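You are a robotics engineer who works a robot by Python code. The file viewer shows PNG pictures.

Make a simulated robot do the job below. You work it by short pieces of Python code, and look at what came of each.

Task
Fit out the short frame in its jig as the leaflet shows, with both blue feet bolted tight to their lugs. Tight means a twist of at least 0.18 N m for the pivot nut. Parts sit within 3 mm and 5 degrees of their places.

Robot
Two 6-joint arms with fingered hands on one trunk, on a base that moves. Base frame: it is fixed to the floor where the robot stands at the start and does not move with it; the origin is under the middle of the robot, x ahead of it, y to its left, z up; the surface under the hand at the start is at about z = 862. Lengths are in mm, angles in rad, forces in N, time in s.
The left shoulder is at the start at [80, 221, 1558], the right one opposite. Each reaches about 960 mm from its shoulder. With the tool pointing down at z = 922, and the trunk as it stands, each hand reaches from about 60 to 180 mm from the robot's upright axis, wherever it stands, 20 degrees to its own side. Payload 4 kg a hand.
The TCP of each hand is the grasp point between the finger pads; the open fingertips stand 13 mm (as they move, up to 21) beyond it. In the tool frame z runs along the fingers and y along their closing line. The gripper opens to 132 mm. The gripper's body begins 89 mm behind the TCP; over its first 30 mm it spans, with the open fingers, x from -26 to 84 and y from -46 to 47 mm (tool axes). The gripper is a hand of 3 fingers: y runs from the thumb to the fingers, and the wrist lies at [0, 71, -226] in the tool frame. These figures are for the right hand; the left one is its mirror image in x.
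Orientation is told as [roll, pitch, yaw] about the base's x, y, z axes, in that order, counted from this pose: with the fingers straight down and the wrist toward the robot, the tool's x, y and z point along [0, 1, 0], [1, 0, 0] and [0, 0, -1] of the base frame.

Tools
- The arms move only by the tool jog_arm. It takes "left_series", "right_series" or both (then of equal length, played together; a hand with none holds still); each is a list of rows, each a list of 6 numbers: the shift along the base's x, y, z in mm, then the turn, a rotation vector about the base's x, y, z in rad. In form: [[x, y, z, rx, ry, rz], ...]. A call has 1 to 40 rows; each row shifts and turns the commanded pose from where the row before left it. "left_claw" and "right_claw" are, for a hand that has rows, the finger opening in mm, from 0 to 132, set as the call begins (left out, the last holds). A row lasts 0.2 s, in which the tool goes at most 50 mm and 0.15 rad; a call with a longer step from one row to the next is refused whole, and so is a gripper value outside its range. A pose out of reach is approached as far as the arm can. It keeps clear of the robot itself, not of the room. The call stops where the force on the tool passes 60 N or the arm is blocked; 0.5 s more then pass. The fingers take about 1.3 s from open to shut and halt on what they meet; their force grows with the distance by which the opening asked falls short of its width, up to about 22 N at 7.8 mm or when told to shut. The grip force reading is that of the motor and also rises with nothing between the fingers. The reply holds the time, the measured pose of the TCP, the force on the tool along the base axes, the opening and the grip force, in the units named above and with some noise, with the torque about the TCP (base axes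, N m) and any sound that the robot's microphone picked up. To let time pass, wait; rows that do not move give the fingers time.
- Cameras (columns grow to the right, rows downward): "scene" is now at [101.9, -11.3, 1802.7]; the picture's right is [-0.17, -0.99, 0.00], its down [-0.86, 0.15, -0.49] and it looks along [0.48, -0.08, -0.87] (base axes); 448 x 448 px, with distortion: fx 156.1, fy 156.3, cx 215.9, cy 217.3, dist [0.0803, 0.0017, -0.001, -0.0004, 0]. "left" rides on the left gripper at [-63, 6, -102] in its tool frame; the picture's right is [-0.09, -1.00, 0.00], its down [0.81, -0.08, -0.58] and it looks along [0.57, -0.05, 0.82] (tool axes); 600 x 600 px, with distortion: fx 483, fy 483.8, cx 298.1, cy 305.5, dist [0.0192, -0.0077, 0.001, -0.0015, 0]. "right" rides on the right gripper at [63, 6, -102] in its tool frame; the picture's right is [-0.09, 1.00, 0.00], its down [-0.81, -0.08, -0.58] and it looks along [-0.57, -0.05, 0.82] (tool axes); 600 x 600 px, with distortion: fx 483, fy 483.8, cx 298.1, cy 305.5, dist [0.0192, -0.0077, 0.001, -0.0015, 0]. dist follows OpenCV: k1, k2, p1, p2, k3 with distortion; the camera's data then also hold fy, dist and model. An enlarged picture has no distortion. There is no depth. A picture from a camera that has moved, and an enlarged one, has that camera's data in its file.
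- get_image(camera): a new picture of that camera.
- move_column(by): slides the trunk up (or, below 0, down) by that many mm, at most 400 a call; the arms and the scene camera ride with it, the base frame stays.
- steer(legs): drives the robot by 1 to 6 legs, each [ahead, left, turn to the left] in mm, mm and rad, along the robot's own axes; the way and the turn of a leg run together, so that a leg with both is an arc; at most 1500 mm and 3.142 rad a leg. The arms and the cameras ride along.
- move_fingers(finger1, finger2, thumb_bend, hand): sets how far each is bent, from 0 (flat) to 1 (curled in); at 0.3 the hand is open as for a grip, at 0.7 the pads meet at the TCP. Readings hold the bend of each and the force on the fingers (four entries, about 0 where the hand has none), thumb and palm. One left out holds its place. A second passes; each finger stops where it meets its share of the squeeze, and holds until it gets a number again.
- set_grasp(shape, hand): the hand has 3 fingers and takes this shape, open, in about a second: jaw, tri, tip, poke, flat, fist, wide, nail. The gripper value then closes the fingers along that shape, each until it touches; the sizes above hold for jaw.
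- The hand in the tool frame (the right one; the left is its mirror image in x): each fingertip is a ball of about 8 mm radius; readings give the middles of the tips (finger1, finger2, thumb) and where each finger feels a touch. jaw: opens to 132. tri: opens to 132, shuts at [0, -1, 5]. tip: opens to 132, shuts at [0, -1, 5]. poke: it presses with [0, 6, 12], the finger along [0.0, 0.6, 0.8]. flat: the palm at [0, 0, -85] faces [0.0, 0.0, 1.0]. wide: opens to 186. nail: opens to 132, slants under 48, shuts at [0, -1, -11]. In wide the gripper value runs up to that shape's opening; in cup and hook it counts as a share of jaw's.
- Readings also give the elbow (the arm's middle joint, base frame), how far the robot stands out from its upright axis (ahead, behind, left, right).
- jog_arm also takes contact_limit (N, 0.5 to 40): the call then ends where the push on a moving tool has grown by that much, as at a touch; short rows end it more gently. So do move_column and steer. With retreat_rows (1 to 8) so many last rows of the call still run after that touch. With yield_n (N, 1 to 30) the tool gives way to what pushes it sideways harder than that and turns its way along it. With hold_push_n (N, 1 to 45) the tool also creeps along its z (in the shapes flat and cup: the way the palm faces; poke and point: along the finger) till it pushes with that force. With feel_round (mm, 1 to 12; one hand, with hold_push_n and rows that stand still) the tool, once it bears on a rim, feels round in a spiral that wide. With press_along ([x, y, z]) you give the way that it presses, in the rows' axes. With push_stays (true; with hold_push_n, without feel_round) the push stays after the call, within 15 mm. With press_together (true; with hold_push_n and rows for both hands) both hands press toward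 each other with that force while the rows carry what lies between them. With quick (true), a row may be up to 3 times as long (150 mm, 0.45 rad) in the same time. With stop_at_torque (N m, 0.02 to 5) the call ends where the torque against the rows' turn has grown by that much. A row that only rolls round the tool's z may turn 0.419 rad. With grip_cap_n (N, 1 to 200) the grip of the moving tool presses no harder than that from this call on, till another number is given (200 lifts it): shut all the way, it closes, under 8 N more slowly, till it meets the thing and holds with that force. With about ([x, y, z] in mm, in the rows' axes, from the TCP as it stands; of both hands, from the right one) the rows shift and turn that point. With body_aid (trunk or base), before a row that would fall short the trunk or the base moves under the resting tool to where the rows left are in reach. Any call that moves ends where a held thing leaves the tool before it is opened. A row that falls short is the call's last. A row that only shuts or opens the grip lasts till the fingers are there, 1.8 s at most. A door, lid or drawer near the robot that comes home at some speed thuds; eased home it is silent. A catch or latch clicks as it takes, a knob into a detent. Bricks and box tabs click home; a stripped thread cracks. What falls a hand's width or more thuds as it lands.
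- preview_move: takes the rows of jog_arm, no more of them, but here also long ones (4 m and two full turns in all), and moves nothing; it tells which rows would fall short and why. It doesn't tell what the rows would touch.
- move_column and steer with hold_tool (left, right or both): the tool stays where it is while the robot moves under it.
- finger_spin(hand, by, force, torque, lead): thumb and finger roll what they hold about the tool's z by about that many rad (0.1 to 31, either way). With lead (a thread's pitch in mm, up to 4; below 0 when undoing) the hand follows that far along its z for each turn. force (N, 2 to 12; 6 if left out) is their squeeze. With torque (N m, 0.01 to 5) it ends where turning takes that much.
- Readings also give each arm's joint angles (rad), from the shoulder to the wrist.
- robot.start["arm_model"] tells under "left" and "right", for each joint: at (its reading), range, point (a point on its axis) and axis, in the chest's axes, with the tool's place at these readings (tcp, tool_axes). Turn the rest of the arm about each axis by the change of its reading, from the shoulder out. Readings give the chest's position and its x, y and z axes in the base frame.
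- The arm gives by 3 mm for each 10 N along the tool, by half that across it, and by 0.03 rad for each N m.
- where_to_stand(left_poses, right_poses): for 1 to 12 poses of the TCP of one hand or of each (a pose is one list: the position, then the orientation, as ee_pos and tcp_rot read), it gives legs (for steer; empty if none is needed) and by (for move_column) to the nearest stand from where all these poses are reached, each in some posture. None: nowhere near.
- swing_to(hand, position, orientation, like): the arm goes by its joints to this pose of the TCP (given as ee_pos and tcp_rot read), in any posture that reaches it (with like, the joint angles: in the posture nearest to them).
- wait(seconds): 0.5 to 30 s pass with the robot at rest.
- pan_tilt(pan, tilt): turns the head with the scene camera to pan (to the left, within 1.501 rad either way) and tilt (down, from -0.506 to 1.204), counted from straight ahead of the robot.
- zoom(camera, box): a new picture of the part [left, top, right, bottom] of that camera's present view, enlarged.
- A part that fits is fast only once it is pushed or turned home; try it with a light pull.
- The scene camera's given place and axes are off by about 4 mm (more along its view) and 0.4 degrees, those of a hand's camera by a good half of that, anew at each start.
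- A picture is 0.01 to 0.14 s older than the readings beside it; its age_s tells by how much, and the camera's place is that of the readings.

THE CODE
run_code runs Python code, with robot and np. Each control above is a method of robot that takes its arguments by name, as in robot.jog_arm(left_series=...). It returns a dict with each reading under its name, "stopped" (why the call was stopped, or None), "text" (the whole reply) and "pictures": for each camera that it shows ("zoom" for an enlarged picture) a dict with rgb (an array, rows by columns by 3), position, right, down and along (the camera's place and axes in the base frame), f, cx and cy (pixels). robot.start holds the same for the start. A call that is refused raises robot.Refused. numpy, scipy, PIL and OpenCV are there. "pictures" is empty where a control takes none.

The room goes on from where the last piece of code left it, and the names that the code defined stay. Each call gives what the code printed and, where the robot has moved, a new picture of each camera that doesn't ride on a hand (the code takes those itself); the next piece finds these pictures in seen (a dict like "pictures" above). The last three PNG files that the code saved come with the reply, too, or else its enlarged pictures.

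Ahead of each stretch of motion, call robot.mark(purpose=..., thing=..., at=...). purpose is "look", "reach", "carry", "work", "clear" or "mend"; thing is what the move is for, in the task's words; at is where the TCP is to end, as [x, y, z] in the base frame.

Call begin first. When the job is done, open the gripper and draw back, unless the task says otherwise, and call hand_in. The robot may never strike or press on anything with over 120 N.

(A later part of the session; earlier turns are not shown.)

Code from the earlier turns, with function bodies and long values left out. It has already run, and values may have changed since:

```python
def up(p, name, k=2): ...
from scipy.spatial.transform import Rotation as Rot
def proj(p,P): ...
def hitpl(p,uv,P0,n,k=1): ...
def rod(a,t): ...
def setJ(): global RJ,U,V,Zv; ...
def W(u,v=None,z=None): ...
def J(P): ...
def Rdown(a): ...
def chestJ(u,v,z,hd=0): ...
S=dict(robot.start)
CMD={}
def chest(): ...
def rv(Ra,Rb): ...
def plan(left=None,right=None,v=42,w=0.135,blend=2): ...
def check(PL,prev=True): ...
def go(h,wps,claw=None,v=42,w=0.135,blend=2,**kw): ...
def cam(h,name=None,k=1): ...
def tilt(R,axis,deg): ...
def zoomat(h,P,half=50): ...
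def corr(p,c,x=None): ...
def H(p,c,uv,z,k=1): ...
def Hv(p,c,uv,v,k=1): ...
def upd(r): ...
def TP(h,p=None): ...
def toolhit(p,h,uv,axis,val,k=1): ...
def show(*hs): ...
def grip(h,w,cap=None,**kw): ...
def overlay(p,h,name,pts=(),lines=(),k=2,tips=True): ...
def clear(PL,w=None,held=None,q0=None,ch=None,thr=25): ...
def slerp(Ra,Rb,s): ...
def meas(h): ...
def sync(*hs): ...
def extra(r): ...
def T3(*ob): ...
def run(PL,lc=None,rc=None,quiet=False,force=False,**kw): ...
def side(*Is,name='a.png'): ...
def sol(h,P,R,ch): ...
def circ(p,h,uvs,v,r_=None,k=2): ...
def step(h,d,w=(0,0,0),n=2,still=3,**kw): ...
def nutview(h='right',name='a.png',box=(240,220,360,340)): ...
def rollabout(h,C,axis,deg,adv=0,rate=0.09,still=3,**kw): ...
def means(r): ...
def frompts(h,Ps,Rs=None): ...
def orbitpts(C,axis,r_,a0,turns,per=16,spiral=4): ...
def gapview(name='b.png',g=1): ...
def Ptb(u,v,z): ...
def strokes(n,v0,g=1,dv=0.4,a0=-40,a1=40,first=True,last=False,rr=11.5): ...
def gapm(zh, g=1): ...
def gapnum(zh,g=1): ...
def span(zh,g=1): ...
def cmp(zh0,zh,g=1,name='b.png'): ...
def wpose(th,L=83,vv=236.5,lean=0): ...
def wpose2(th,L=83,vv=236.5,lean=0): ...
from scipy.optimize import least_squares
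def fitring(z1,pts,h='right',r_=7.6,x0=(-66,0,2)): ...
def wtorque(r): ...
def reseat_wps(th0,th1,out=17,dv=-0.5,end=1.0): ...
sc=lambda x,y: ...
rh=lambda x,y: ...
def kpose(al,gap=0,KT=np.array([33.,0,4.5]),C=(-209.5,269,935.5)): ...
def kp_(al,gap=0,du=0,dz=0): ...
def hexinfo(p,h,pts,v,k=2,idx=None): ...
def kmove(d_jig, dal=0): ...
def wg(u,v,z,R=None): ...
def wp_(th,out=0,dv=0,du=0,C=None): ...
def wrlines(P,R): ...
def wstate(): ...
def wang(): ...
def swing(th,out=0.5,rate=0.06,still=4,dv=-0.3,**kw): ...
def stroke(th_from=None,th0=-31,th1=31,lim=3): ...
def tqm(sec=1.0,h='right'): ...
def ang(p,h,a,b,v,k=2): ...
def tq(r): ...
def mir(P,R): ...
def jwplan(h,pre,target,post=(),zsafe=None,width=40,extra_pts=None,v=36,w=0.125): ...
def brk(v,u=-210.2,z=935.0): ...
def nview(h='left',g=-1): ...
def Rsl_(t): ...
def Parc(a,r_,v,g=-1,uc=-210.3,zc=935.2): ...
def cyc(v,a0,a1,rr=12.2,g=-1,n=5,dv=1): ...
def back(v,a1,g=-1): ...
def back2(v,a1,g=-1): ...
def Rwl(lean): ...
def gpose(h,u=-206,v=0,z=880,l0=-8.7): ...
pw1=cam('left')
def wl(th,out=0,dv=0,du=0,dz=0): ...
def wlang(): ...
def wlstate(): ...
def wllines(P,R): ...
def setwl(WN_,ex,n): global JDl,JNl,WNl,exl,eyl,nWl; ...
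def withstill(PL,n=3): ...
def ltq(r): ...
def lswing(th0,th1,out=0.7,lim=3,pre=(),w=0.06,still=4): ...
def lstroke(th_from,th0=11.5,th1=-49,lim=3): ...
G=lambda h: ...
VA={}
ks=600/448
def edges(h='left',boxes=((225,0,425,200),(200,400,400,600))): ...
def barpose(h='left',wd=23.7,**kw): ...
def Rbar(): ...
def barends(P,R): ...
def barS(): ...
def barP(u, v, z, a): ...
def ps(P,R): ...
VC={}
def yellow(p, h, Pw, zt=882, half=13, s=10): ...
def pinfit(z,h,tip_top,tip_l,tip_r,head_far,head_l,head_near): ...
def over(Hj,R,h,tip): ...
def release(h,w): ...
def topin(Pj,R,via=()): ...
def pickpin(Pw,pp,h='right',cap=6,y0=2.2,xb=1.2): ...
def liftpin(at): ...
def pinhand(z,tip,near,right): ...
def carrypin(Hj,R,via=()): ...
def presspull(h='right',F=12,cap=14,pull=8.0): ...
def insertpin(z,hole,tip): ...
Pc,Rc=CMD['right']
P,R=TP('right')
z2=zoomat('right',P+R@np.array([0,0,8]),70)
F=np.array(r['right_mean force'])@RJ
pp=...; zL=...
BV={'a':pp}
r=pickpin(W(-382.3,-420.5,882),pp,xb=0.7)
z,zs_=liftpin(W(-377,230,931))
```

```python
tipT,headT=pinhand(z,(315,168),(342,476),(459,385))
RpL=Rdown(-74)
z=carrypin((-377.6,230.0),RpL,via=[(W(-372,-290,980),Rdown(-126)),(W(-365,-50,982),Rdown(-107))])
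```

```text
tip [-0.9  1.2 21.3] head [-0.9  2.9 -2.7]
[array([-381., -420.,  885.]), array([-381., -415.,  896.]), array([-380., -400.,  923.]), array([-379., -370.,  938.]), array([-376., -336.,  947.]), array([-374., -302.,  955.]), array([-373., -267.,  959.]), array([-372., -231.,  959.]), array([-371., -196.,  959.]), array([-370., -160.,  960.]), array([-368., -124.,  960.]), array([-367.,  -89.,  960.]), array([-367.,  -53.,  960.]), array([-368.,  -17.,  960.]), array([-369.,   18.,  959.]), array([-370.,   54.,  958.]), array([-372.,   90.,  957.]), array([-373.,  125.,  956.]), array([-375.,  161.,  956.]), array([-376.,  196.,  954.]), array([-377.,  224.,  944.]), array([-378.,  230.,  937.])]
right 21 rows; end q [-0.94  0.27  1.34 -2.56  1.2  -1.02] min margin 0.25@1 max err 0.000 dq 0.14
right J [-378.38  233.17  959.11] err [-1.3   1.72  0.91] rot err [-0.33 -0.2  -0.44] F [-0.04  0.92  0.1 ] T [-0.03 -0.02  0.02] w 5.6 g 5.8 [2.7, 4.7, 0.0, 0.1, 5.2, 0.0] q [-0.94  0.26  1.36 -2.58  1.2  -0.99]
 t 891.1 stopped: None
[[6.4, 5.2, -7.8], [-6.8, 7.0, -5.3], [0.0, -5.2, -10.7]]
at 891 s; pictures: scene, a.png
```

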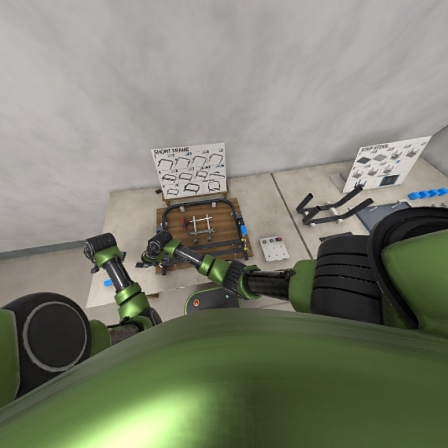

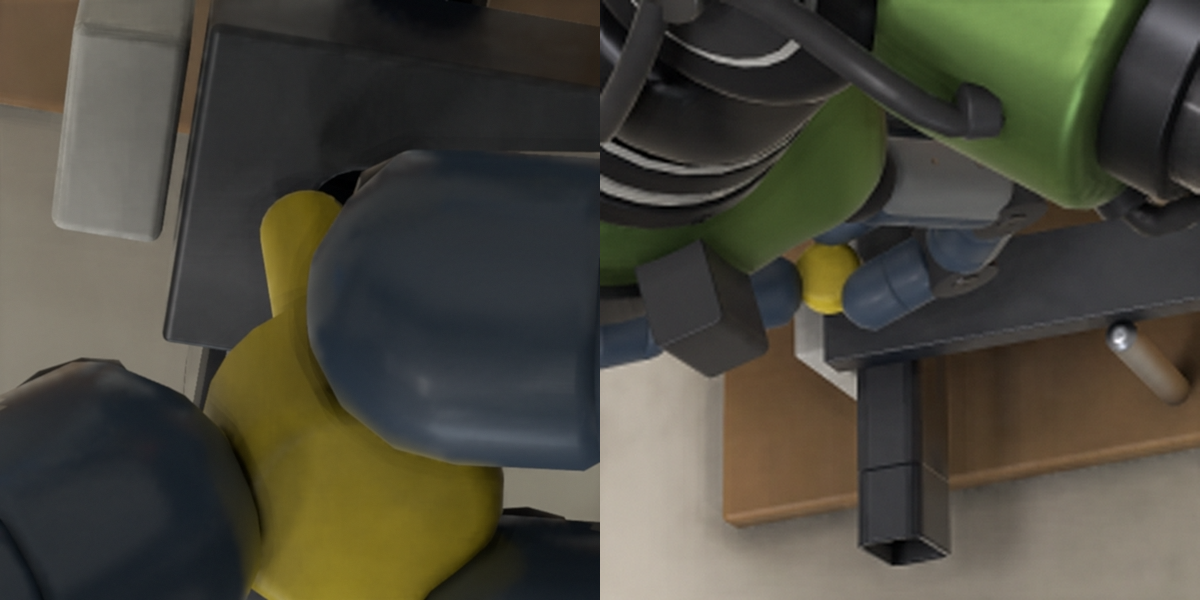

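```python
P,R=TP('right',z); hz=P[2]-932.4
a=toolhit(z,'right',(211,27),2,hz); b=toolhit(z,'right',(164,337),2,hz); e=(b-a)/np.linalg.norm(b-a); n=np.array([e[1],-e[0],0]); n*=np.sign(n[1])
hc=(a+b)/2+11.7*n; uv=proj(corr(z,'right'),P+R@hc); print(np.linalg.norm(b-a),hc,uv,J(P+R@hc))
ok=insertpin(z,tuple(uv),(304,228)); print(ok)
P,R=TP('right'); z2=zoomat('right',P+R@np.array([0,0,8]),70); up(z2,'a.png',1)
```

```text
23.370133062644342 [-2.61  3.66 26.71] [356.52 215.44] [-379.82  228.79  932.42]
hole [-2.6  3.7 26.7] tip [-0.4  0.3 21.3]
z 942.5736939058504 touch [-0.61 -0.6  -0.8 ] snap False
False
at 893 s; pictures: scene, a.png
```

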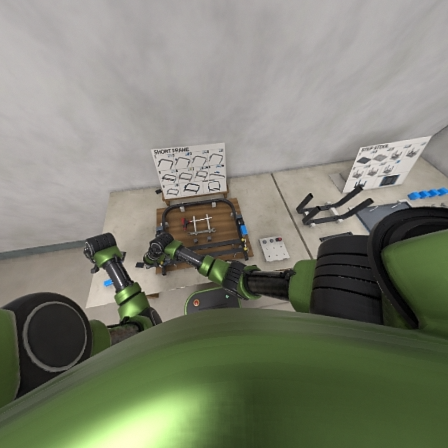

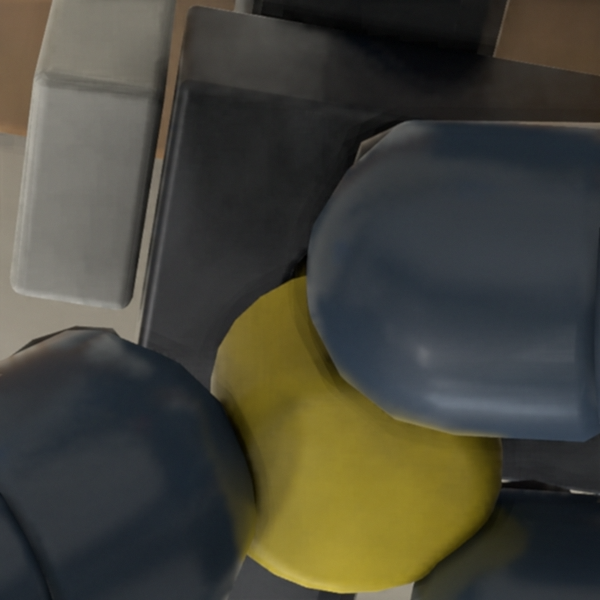

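```python
r=upd(robot.jog_arm(right_series=[[0]*6]*8,hold_push_n=5,grip_cap_n=8)); sync('right'); show('right'); extra(r)
P,R=TP('right'); z3=zoomat('right',P+R@np.array([0,0,8]),70); side(z2,z3,name='a.png')
```

```text
right J [-378.55  232.77  931.71] err [-0.87  0.55 -0.2 ] rot err [ 0.01 -0.01 -0.05] F [ 1.08 -0.19  3.  ] T [-0.05 -0.02  0.02] w 6.5 g 7.7 [5.8, 7.5, 0.1, 0.0, 6.5, 0.0] q [-0.94  0.27  1.27 -2.56  1.14 -1.05]
 t 895.4 stopped: None
   > left_mean force: [0.28, 0.02, 0.0]
   > right_mean force: [0.89, -0.64, 1.41]
   > heard: snap
at 895 s; pictures: scene, a.png
```

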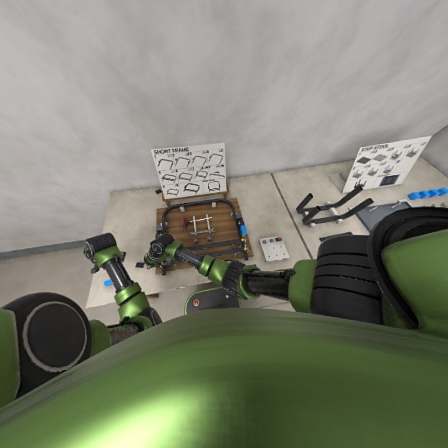

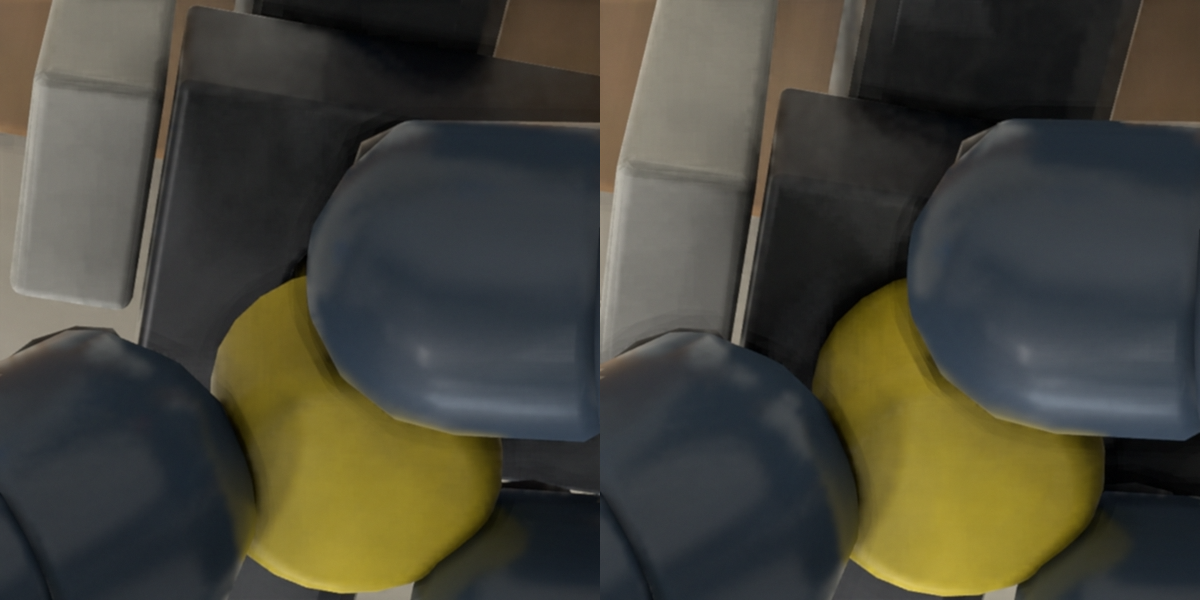

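```python
r=upd(robot.jog_arm(right_series=[[0]*6]*4,hold_push_n=10,grip_cap_n=14)); sync('right'); show('right')
r=step('right',[0,0,7.5],n=2,still=3); F=np.array(r['right_mean force'])@RJ; print('z',meas('right')[0][2])
VD={'caps':zoomat('scene',W(-265,0,885),14),'endR':zoomat('scene',W(-430,-230,905),7)}
side(VA['caps'],VC['caps'],name='a.png'); side(VA['endR'],VC['endR'],VC['endL'],name='b.png')
```

```text
right J [-377.9   231.8   932.51] err [-0.1   0.29  0.06] rot err [ 0.06 -0.08  0.04] F [ 0.05 -1.43 10.1 ] T [-0.11 -0.   -0.02] w 6.4 g 13.8 [9.1, 14.1, 0.0, 0.0, 14.9, 0.1] q [-0.94  0.27  1.27 -2.56  1.13 -1.05]
 t 896.4 stopped: None
left meanF [ 0.07 -0.12 -0.03] fingers [0.1, 0.0, 0.0, 0.0, 0.0, 0.0] T [ 0.01  0.01 -0.02]
right meanF [ 3.87  0.08 -4.01] fingers [10.0, 9.4, 0.1, 0.0, 8.5, 0.0] T [-0.03  0.04  0.01]
  t 897.4 None
z 933.7388665874969
at 897 s; pictures: scene, a.png, b.png
```

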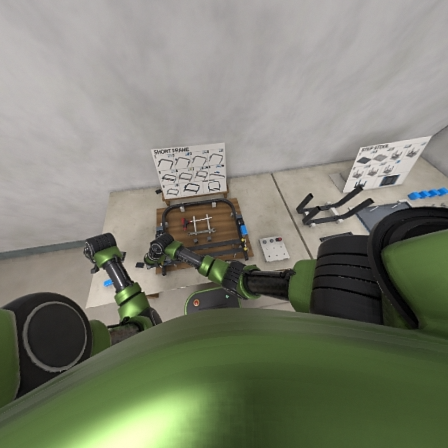

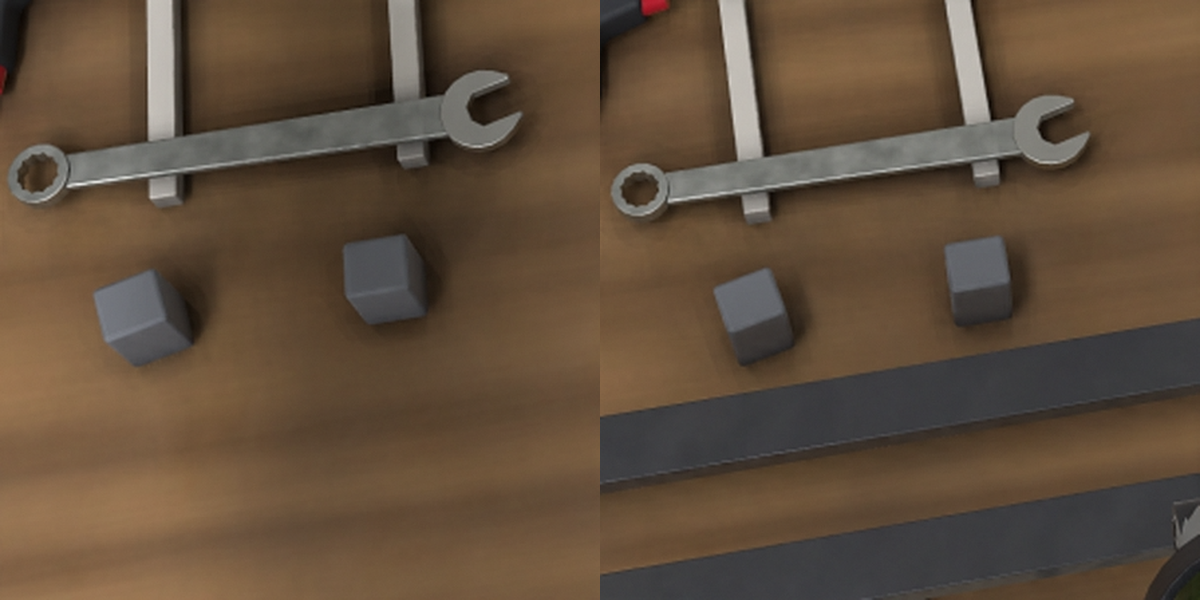

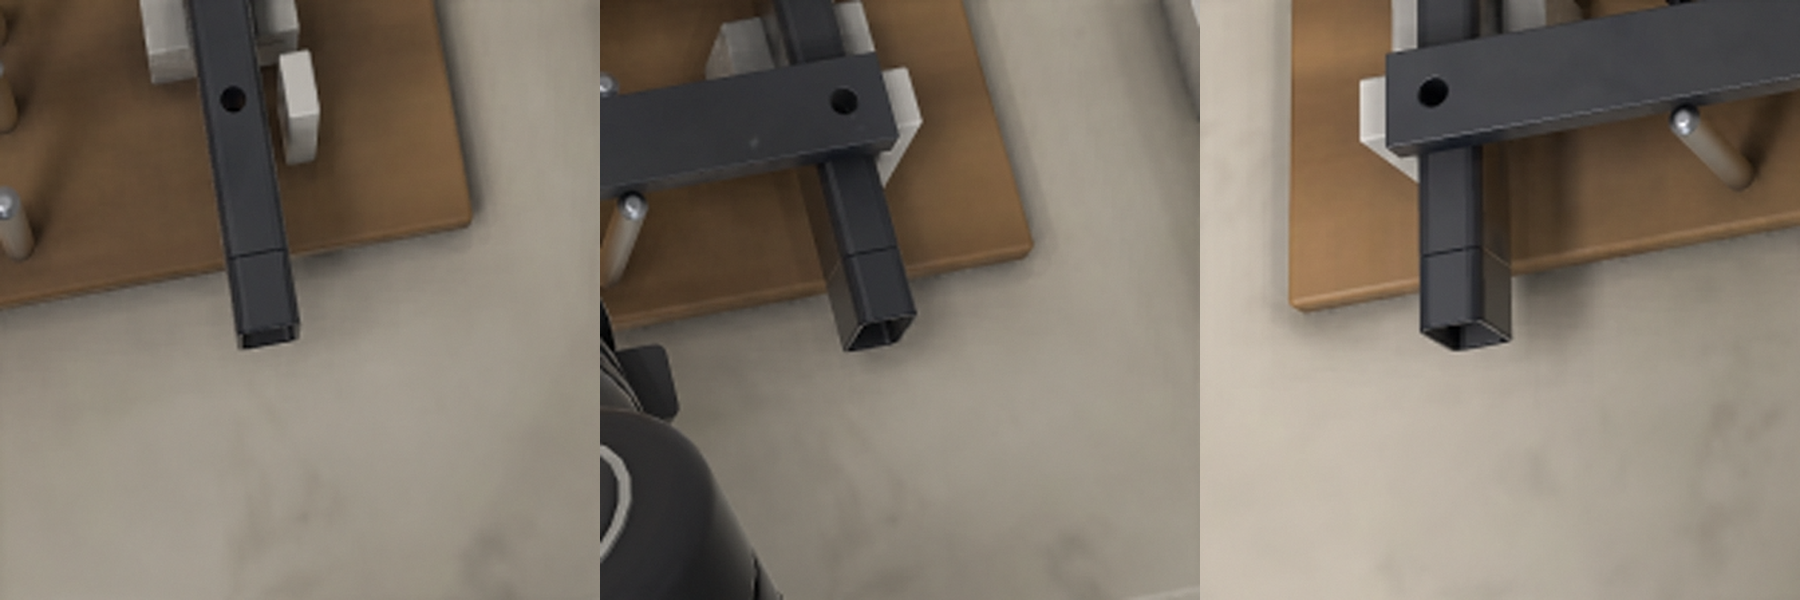

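```python
for A,B in (([(93,291),(154,268),(170,319),(108,343),(136,367),(194,344)],[(113,286),(169,266),(182,313),(126,333),(143,365),(194,346)]),([(343,242),(404,233),(411,286),(348,297),(371,325),(427,315)],[(344,244),(401,235),(408,282),(350,292),(358,326),(412,317)])):
    X=np.array([T3((VA['caps'],'scene',a,ks),(VC['caps'],'scene',b,ks))[0] for a,b in zip(A,B)]); print(X.round(1))
    Y=np.array([H(VC['caps'],'scene',b,898.5,ks) for b in B[:4]]); print('at 898.5',Y.round(1).tolist(),Y.mean(0).round(1),'sides',[np.linalg.norm(Y[i]-Y[(i+1)%4]).round(1) for i in range(4)],'yaw',np.degrees(np.arctan2(*((Y[0]+Y[1]-Y[2]-Y[3])[1::-1]))))
for a,b in zip([(237,328),(297,321),(239,348),(299,338)],[(259,323),(316,313),(243,351),(299,344)]): print(T3((VA['endR'],'scene',a,ks),(VC['endR'],'scene',b,ks))[0].round(1))
print([H(VC['endL'],'scene',p,919.5,ks).round(1) for p in ((221,329),(280,320),(221,255),(280,246))],[H(VC['endR'],'scene',p,919.5,ks).round(1) for p in ((259,323),(316,313),(242,256),(298,247))])
print([Hv(VC['endL'],'scene',(311,341),223.2,ks).round(1),Hv(VC['endL'],'scene',(254,351),237.2,ks).round(1),Hv(VC['endR'],'scene',(243,351),-224.2,ks).round(1)])
for p_,uvs in ((pw1,((1100,125),(1047,275),(1078,372),(1148,172))),):
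    pass
side(overlay(pw1,'left',None,tips=False).crop((900,0,1200,450)).resize((600,900)).crop((0,150,600,850)),name='a.png')
```

```text
[[-256.5   56.1  899.9]
 [-252.1   35.   900.4]
 [-267.3   32.8  889.4]
 [-272.4   53.9  890.9]
 [-275.5   51.2  864.8]
 [-269.7   31.6  861. ]]
at 898.5 [[-255.9, 56.2, 898.5], [-251.6, 35.0, 898.5], [-270.7, 32.4, 898.5], [-274.9, 53.4, 898.5]] [-263.3   44.3  898.5] sides [np.float64(21.7), np.float64(19.3), np.float64(21.5), np.float64(19.2)] yaw 8.158100822724414
[[-253.2  -29.9  898.1]
 [-253.8  -51.4  899.4]
 [-270.7  -51.5  893.1]
 [-271.1  -29.6  893.5]
 [-273.   -31.1  861.6]
 [-273.7  -51.8  864.5]]
at 898.5 [[-254.0, -30.2, 898.5], [-254.0, -51.6, 898.5], [-272.9, -51.3, 898.5], [-273.1, -29.6, 898.5]] [-263.5  -40.7  898.5] sides [np.float64(21.5), np.float64(18.9), np.float64(21.7), np.float64(19.2)] yaw -1.3284963515965158
[-431.1 -223.5  917.6]
[-432.1 -238.1  920.7]
[-432.2 -223.6  891.2]
[-432.4 -239.1  889.6]
[array([-432.3,  236.8,  919.5]), array([-432.7,  222.4,  919.5]), array([-414.4,  236.6,  919.5]), array([-414.8,  222.1,  919.5])] [array([-432.3, -223.3,  919.5]), array([-432.3, -238.6,  919.5]), array([-414.5, -223.5,  919.5]), array([-414.7, -238.6,  919.5])]
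[array([-432.4,  223.2,  888.1]), array([-432.6,  237.2,  889.4]), array([-432.2, -224.2,  889.2])]
at 897 s; pictures: a.png
```

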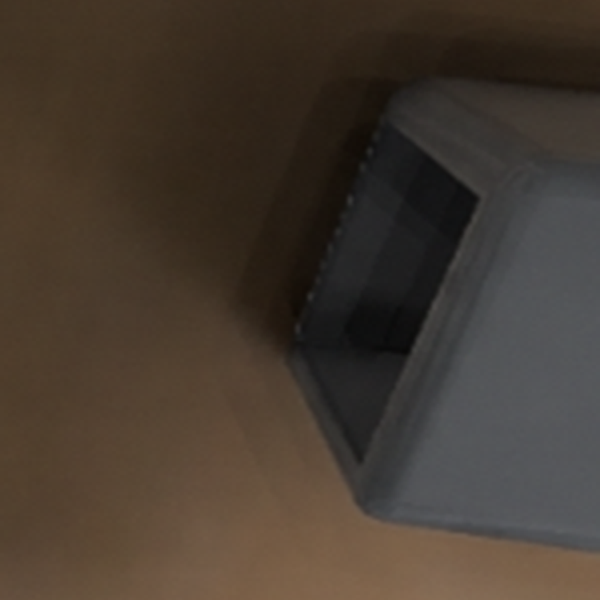

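```python
robot.mark(purpose='clear',thing='yellow pin',at=[float(x) for x in W(-370,215,985)])
release('right',24)
Pc,Rc=CMD['right']
r=go('right',[(Pc+Zv*25,Rc),(W(-355,190,985),Rdown(-76))],v=36,blend=1)
r=upd(robot.set_grasp(shape='jaw',hand='right'))
zL=zoomat('scene',W(-350,225,935),12); up(zL,'b.png',1)
def Rcap(a,lean=-4): return Rdown(a)@rod(np.array([1.,0,0]),np.radians(lean))
Rg=Rcap(-78.6); CL=(-263.3,44.5)
PL=plan(right=[(W(-280,70,975),Rg),(W(CL[0],CL[1],945),Rg),(W(CL[0],CL[1],922),Rg)],v=26,w=0.1,blend=1.5); check(PL); clear(PL,w={'right':40},thr=15)
robot.mark(purpose='reach',thing='left grey end cap',at=[float(x) for x in W(CL[0],CL[1],885)])
r=run(PL,rc=38); print(S['right_fingertips'])
def boxlines(C,R,d):
    c=lambda s:C+R@(np.array(s)*np.array(d)/2)
    return [[c(s) for s in ((1,1,k),(1,-1,k),(-1,-1,k),(-1,1,k),(1,1,k))] for k in(1,-1)]+[[c((i,j,1)),c((i,j,-1))] for i in(1,-1) for j in(1,-1)]
pc=cam('right'); overlay(pc,'right','a.png',lines=boxlines(W(CL[0],CL[1],880.7),Rdown(-78.6),(19.2,21.6,36.5)),k=2)
```

```text
right J [-355.9   189.04  987.44] err [-0.9  -0.96  2.44] rot err [ 0.02  0.35 -0.25] F [ 0.48  0.42 -0.2 ] T [-0.   -0.01 -0.01] w 24.8 g 0.0 [0.0, 0.1, 0.1, 0.1, 0.0, 0.1] q [-0.85  0.2   1.52 -2.56  1.32 -0.99]
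 t 900.8 stopped: None
right 10 rows; end q [-0.5   0.18  1.36 -2.53  1.38 -1.34] min margin 0.31@0 max err 0.000 dq 0.06
every row is in reach
right fingertips at the last pose, as now bent (base frame): [[654.0, -186.0, 921.0], [632.0, -194.0, 921.0], [590.0, -56.0, 913.0]]
right near: {'tools': (3, 10)}
arm-arm min 94 at row 0 of 10
right J [-263.53   45.18  920.45] err [-0.23  0.68 -1.55] rot err [-0.11 -0.14 -0.  ] F [-0.04 -0.81  0.3 ] T [-0.04  0.03  0.01] w 37.9 g 0.1 [0.0, 0.1, 0.1, 0.0, 0.1, 0.0] q [-0.5   0.17  1.39 -2.54  1.38 -1.33]
 t 904.1 stopped: None
[[11.4, 27.0, 5.2], [-12.2, 26.7, 4.9], [0.8, -28.2, 4.4]]
at 904 s; pictures: scene, b.png, a.png
```

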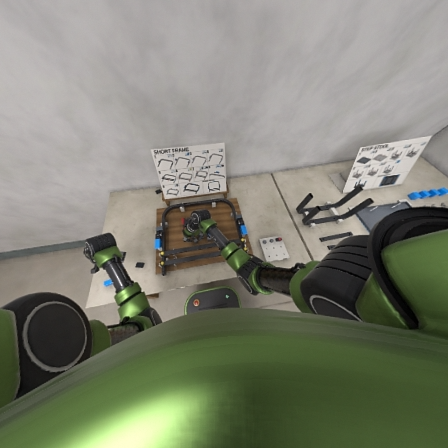

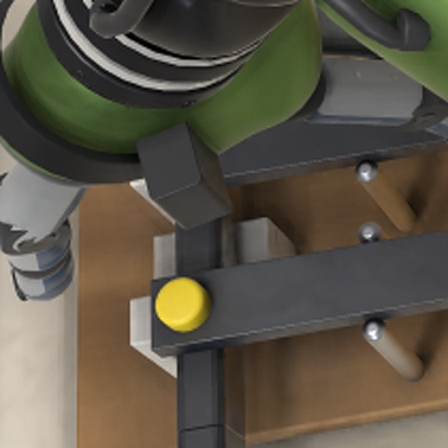

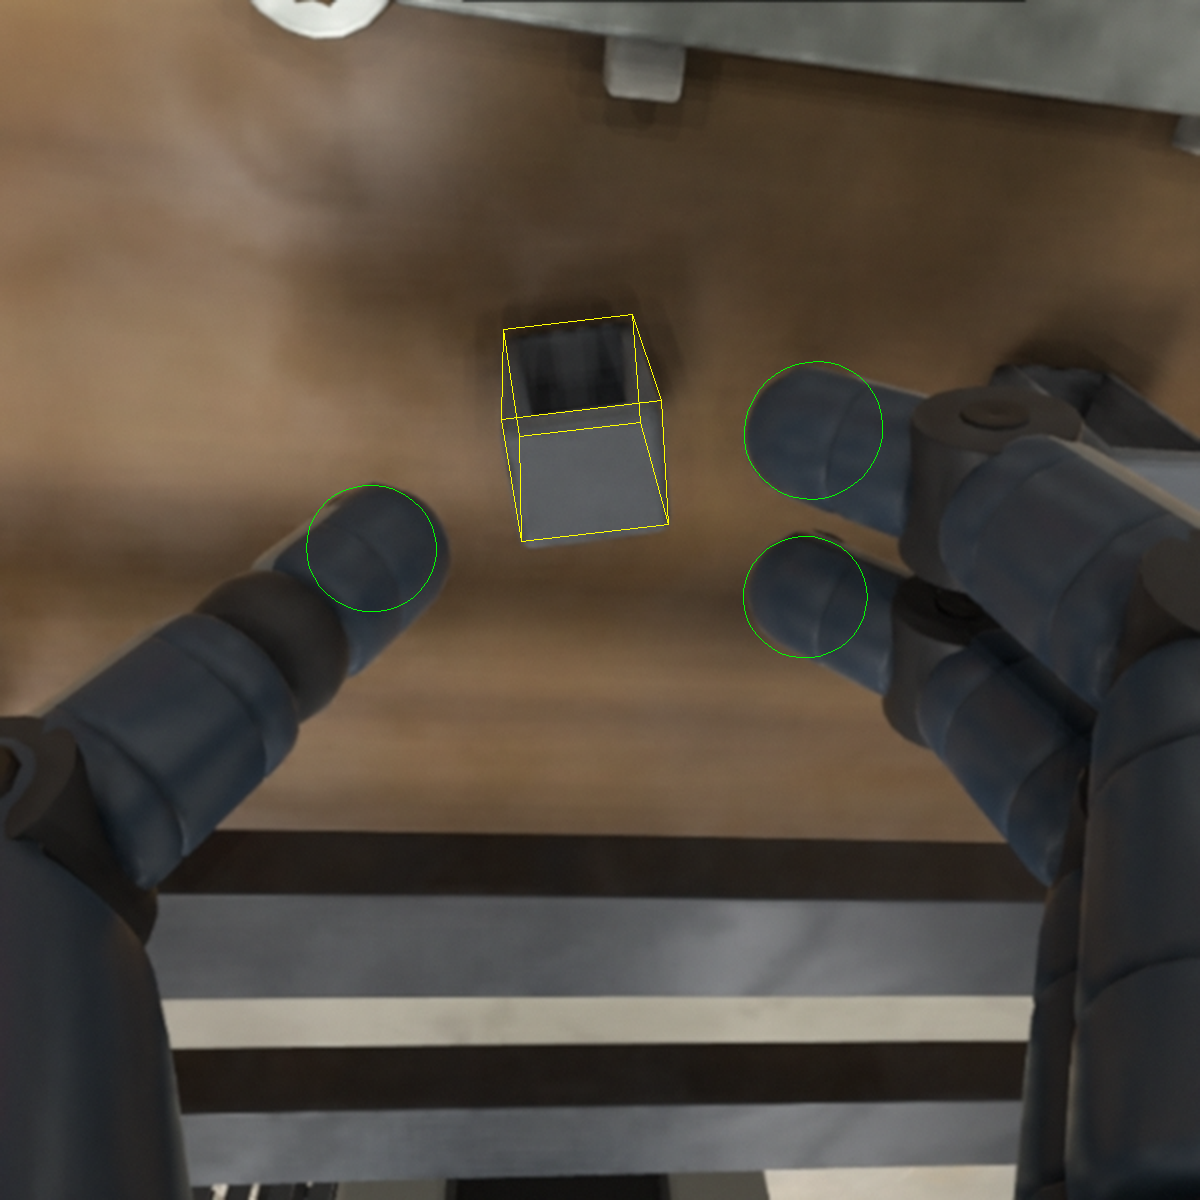

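```python
zc0=zoomat('right',W(CL[0]+5,CL[1],885),75); up(zc0,'b.png',2)
P,R=TP('right',pc); Pc,Rc=CMD['right']
tgt=W(CL[0],CL[1],882.5)-Rdown(-78.6)[:,0]*0.4-Rg@np.array([0,-0.6,4.3])
r=go('right',[(Pc+(tgt-P)*[1,1,0.4],Rg),(Pc+(tgt-P),Rg)],v=12,blend=1,contact_limit=3)
assert not r['stopped']
r=grip('right',0,cap=12); print(S['right_touch'])
pc2=cam('right'); overlay(pc2,'right','a.png',lines=boxlines(W(CL[0],CL[1],880.7),Rdown(-78.6),(19.2,21.6,36.5)),k=2)
```

```text
right J [-263.79   43.02  888.39] err [-0.66 -0.77  1.01] rot err [-0.14 -0.21 -0.05] F [ 1.15  0.2  -0.8 ] T [ 0.03 -0.01 -0.03] w 37.9 g 0.1 [0.0, 0.0, 0.0, 0.0, 0.1, 0.0] q [-0.5   0.18  1.28 -2.52  1.3  -1.4 ]
 t 905.9 stopped: None
right J [-264.36   44.09  887.68] err [-1.06  0.76 -0.59] rot err [ 0.04 -0.    0.07] F [ 0.13 -0.43  0.8 ] T [ 0.04 -0.03  0.03] w 18.6 g 12.3 [5.5, 5.2, 0.0, 0.0, 11.0, 0.1] q [-0.5   0.18  1.28 -2.52  1.29 -1.4 ]
 t 907.5 stopped: None
   > left_mean force: [-0.1, 0.02, -0.09]
   > right_mean force: [0.17, -0.05, -0.14]
   tips [[11.7, 17.5, 3.5], [-11.6, 16.6, 5.4], [-0.8, -16.9, 3.3]]
[[11.2, 11.4, 4.9], [-8.3, 12.1, 5.1], [0.0, -11.6, 4.4]]
at 907 s; pictures: scene, b.png, a.png
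```

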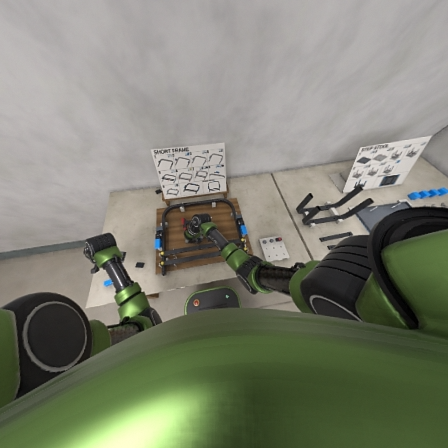

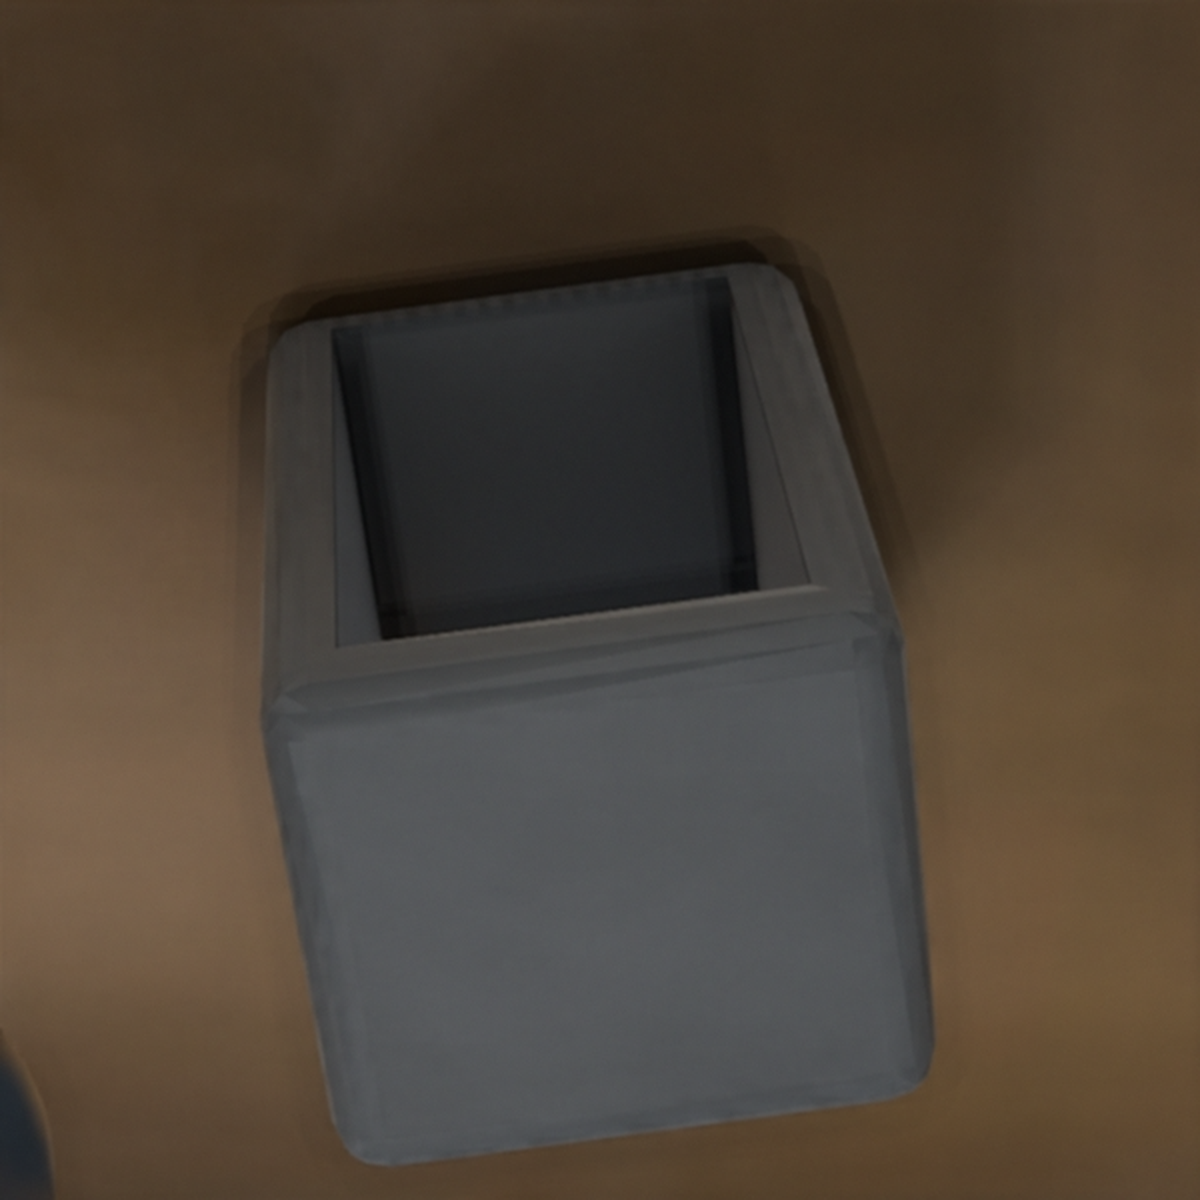

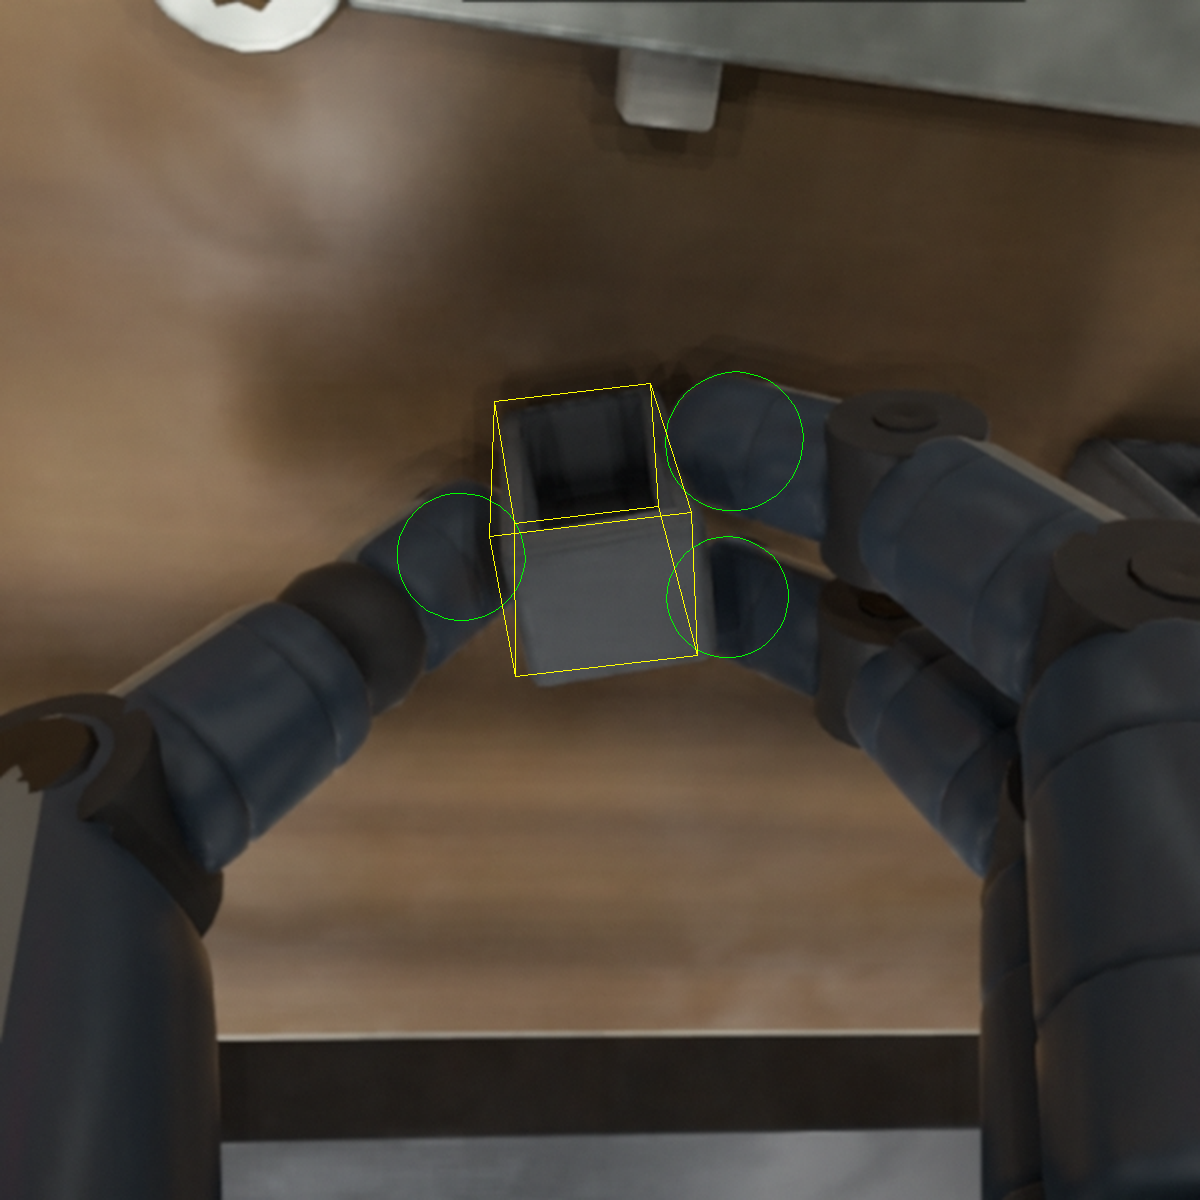

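```python
Rc0=Rdown(-78.6); q=corr(zc0,'right')
for off in (8.6,9.6,10.6):
    X=np.array([Rc0.T@(hitpl(q,uv,W(CL[0],CL[1],880.7)+Rc0[:,0]*off,Rc0[:,0],2)-W(CL[0],CL[1],880.7)) for uv in ((331,328),(727,277),(809,583),(336,647))]); print(off,X.round(1).tolist(),'w',(X[1,1]-X[0,1]).round(2),(X[2,1]-X[3,1]).round(2),'h',(X[0,2]-X[3,2]).round(2),(X[1,2]-X[2,2]).round(2))
robot.mark(purpose='carry',thing='left grey end cap',at=[float(x) for x in W(-425,230.3,911)])
r=step('right',[0,0,30],n=3,still=1); print(S['right_touch'])
P,R=TP('right'); zc1=zoomat('right',P+R@np.array([4,0,2]),90); up(zc1,'a.png',2)
```

```text
8.6 [[8.6, -8.3, 15.9], [8.6, 8.1, 16.5], [8.6, 8.0, -15.7], [8.6, -8.4, -16.4]] w 16.41 16.36 h 32.32 32.17
9.6 [[9.6, -8.2, 13.0], [9.6, 7.9, 13.5], [9.6, 7.8, -18.0], [9.6, -8.3, -18.7]] w 16.11 16.05 h 31.72 31.57
10.6 [[10.6, -8.1, 10.1], [10.6, 7.7, 10.6], [10.6, 7.6, -20.4], [10.6, -8.1, -21.0]] w 15.8 15.75 h 31.11 30.97
  t 908.5 None
[[10.8, 10.8, 4.5], [-7.4, 12.4, 4.9], [-0.2, -10.6, 4.8]]
at 908 s; pictures: scene, a.png
```

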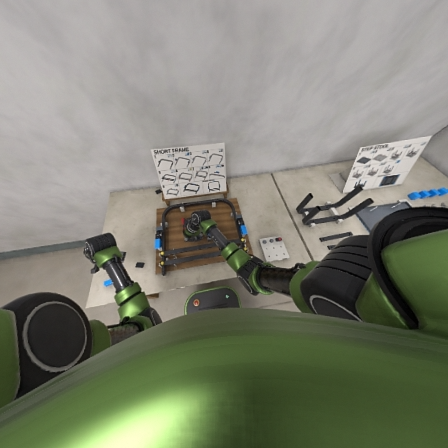

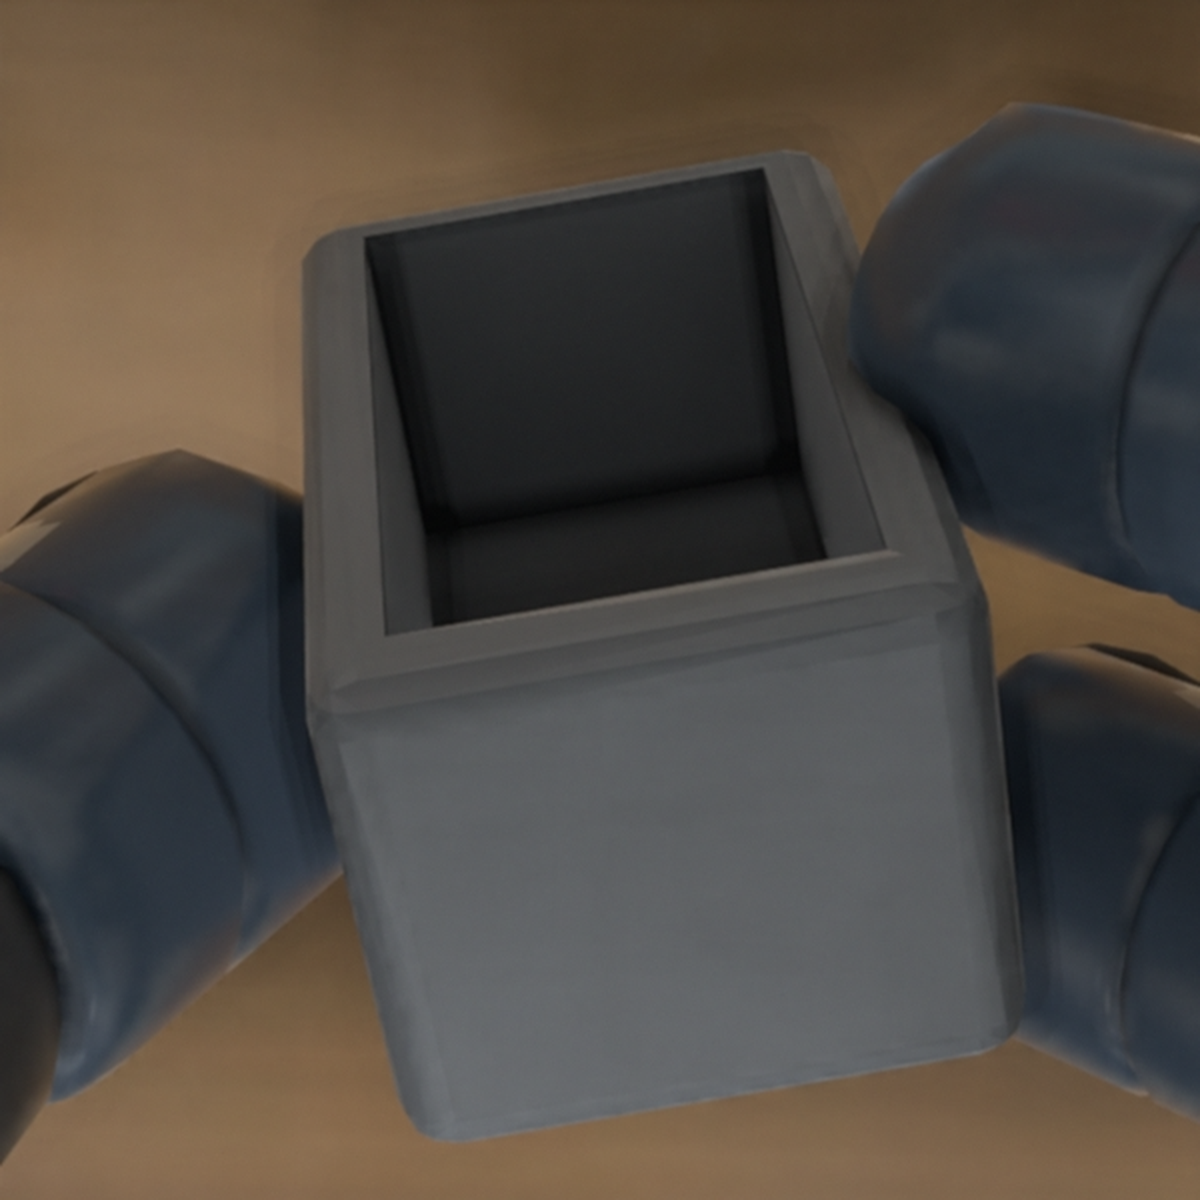

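```python
def fitcap(z,uvs,k=2,h='right',d0=17.5):
    P,R=TP(h,z); q=corr(z,h); uvs=(np.array(uvs,float)+0.5)/k-0.5
    def mod(x):
        Rr=Rot.from_rotvec(x[3:6]).as_matrix(); M=np.array([(0,-8.2,16.15),(0,8.2,16.15),(0,8.2,-16.15),(0,-8.2,-16.15),(-x[6],-8.2,16.15),(-x[6],8.2,16.15)])[:len(uvs)]
        return np.array([proj(q,P+R@(x[:3]+Rr@m)) for m in M])
    s=least_squares(lambda x:np.r_[(mod(x)-uvs).ravel(),(x[6]-d0)*0.5],[10,0,5,0,0,0,d0]); x=s.x
    print('mouth',x[:3].round(2),'rot deg',np.degrees(x[3:6]).round(2),'depth %.1f'%x[6],'rms %.2f'%np.sqrt(2*s.cost/len(uvs)/2)); return x[:3],Rot.from_rotvec(x[3:6]).as_matrix()
print('standing:'); m0,r0_=fitcap(zc0,[(331,328),(727,277),(809,583),(336,647)]); P0,R0_=TP('right',zc0); print(J(P0+R0_@m0),np.degrees(rv(Rc0,R0_@r0_)@Rc0))
mc,Rcp=fitcap(zc1,[(364,237),(764,168),(886,550),(386,635),(425,531),(800,468)])
def capP(u,v,z,tiltd=0): 
    R=tilt(Rdown(-90),V,tiltd)@Rcp.T; return W(u,v,z)-R@mc,R
for u in (-445,-415): print(J(capP(u,230.2,905)[0]),sol('right',*capP(u,230.2,905),chest()))
```

```text
standing:
mouth [ 8.52 -2.36 40.02] rot deg [ 3.96 -0.08 -0.94] depth 17.5 rms 0.29
[-254.99   46.35  880.38] [-0.18  0.   -0.94]
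mouth [10.21  0.33  6.47] rot deg [ 4.92  0.05 -2.83] depth 13.7 rms 0.59
[-455.16  231.59  911.4 ] [[-1.14, 0.17, 1.34, 0.27, -0.96, 2.66, 'm0.34']]
[-425.16  231.59  911.4 ] [[-1.08, 0.21, 1.29, -2.84, 0.96, -0.55, 'm0.03'], [-1.08, 0.21, 1.29, 0.31, -0.96, 2.59, 'm0.41']]
at 908 s; pictures: none, as the robot has not moved
```

```python
for bv in (40,60,80):
  for bu in (-722,-750):
    c2=chestJ(bu,bv,1560)
    f=lambda P,R:[s for s in sol('right',P,R,c2) if s[3]<-1][:1]
    print(bu,bv,f(*capP(-448,230.2,905)),f(*capP(-448,230.2,960)),f(*capP(-448,-231,905)),f(*capP(-448,-231,960)))
```

```text
-722 40 [[-1.09, 0.07, 1.47, -2.85, 0.99, -0.52, 'm0.01']] [] [[0.49, -0.45, 1.94, -2.58, 1.76, -1.98, 'm0.25']] [[0.49, -0.46, 2.11, -2.56, 1.89, -1.89, 'm0.12']]
-750 40 [[-1.03, 0.11, 1.42, -2.82, 1.0, -0.59, 'm0.04']] [[-1.03, 0.1, 1.6, -2.85, 1.16, -0.53, 'm0.02']] [[0.44, -0.38, 1.9, -2.57, 1.74, -1.92, 'm0.26']] [[0.44, -0.39, 2.07, -2.55, 1.88, -1.83, 'm0.13']]
-722 60 [[-1.07, 0.02, 1.53, -2.84, 1.01, -0.54, 'm0.02']] [] [[0.57, -0.42, 1.92, -2.6, 1.8, -2.05, 'm0.20']] [[0.57, -0.43, 2.09, -2.58, 1.94, -1.96, 'm0.07']]
-750 60 [[-1.01, 0.06, 1.48, -2.81, 1.02, -0.61, 'm0.06']] [[-1.01, 0.05, 1.65, -2.83, 1.18, -0.55, 'm0.03']] [[0.51, -0.36, 1.88, -2.59, 1.79, -1.98, 'm0.22']] [[0.51, -0.37, 2.05, -2.56, 1.92, -1.89, 'm0.08']]
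-722 80 [[-1.04, -0.02, 1.58, -2.83, 1.02, -0.57, 'm0.03']] [[-1.04, -0.03, 1.75, -2.85, 1.18, -0.51, 'm0.01']] [[0.64, -0.39, 1.9, -2.62, 1.85, -2.1, 'm0.16']] [[0.64, -0.4, 2.07, -2.59, 1.98, -2.02, 'm0.02']]
-750 80 [[-0.98, 0.02, 1.53, -2.79, 1.04, -0.64, 'm0.07']] [[-0.98, 0.01, 1.7, -2.82, 1.19, -0.58, 'm0.04']] [[0.58, -0.33, 1.86, -2.6, 1.83, -2.04, 'm0.18']] [[0.58, -0.34, 2.03, -2.57, 1.97, -1.95, 'm0.04']]
at 908 s; pictures: none, as the robot has not moved
```

```python
Pc,Rc=CMD['right']; Pe,Re=capP(-440,-231,905)
PL=plan(right=[(W(-270,35,975),Rc),(W(-350,-80,985),slerp(Rc,Re,0.6)),(Pe+RJ@np.array([-4,8,66]),Re),(Pe+RJ@np.array([-4,0,25]),Re),(Pe,Re)],v=32,w=0.1,blend=2)
check(PL); capS=np.array([np.r_[mc+Rcp@np.array([-9.5,0,zz]),14] for zz in(-8,0,8)]); clear(PL,w={'right':20},held={'right':capS},thr=15)
print([J(P+R@(mc+Rcp@np.array([0,0,18.3]))).round(0) for P,R in zip(*PL['right'][1:])])
```

```text
right 16 rows; end q [ 0.3  -0.47  1.96 -2.55  1.65 -1.83] min margin 0.26@12 max err 0.000 dq 0.12
right hand would fall short: row 15 (row 15: the arm would meet the robot's body; short by 23.0 mm and 0.0 rad; no clear posture reaches the last pose from here; it does with the base 0.0 mm ahead and 100.0 to the left; it does with the tool turned by [0.262, 0.035, 0.0] rad about the base axes; with body_aid the robot looks for a place from which the rows are in reach)
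right fingertips at the last pose, as now bent (base frame): [[495.0, -442.0, 908.0], [471.0, -445.0, 908.0], [479.0, -410.0, 906.0]]
right near: {'legR': (-1, 16), 'tools': (-13, 0)}
arm-arm min 255 at row 3 of 16
[array([-253.,   45.,  894.]), array([-254.,   44.,  901.]), array([-257.,   40.,  924.]), array([-265.,   29.,  945.]), array([-281.,    6.,  953.]), array([-298.,  -20.,  955.]), array([-316.,  -46.,  957.]), array([-335.,  -72.,  959.]), array([-353.,  -98.,  959.]), array([-372., -124.,  958.]), array([-391., -150.,  957.]), array([-409., -176.,  955.]), array([-428., -201.,  954.]), array([-441., -220.,  943.]), array([-443., -229.,  918.]), array([-441., -231.,  895.]), array([-440., -231.,  887.])]
at 908 s; pictures: scene
```

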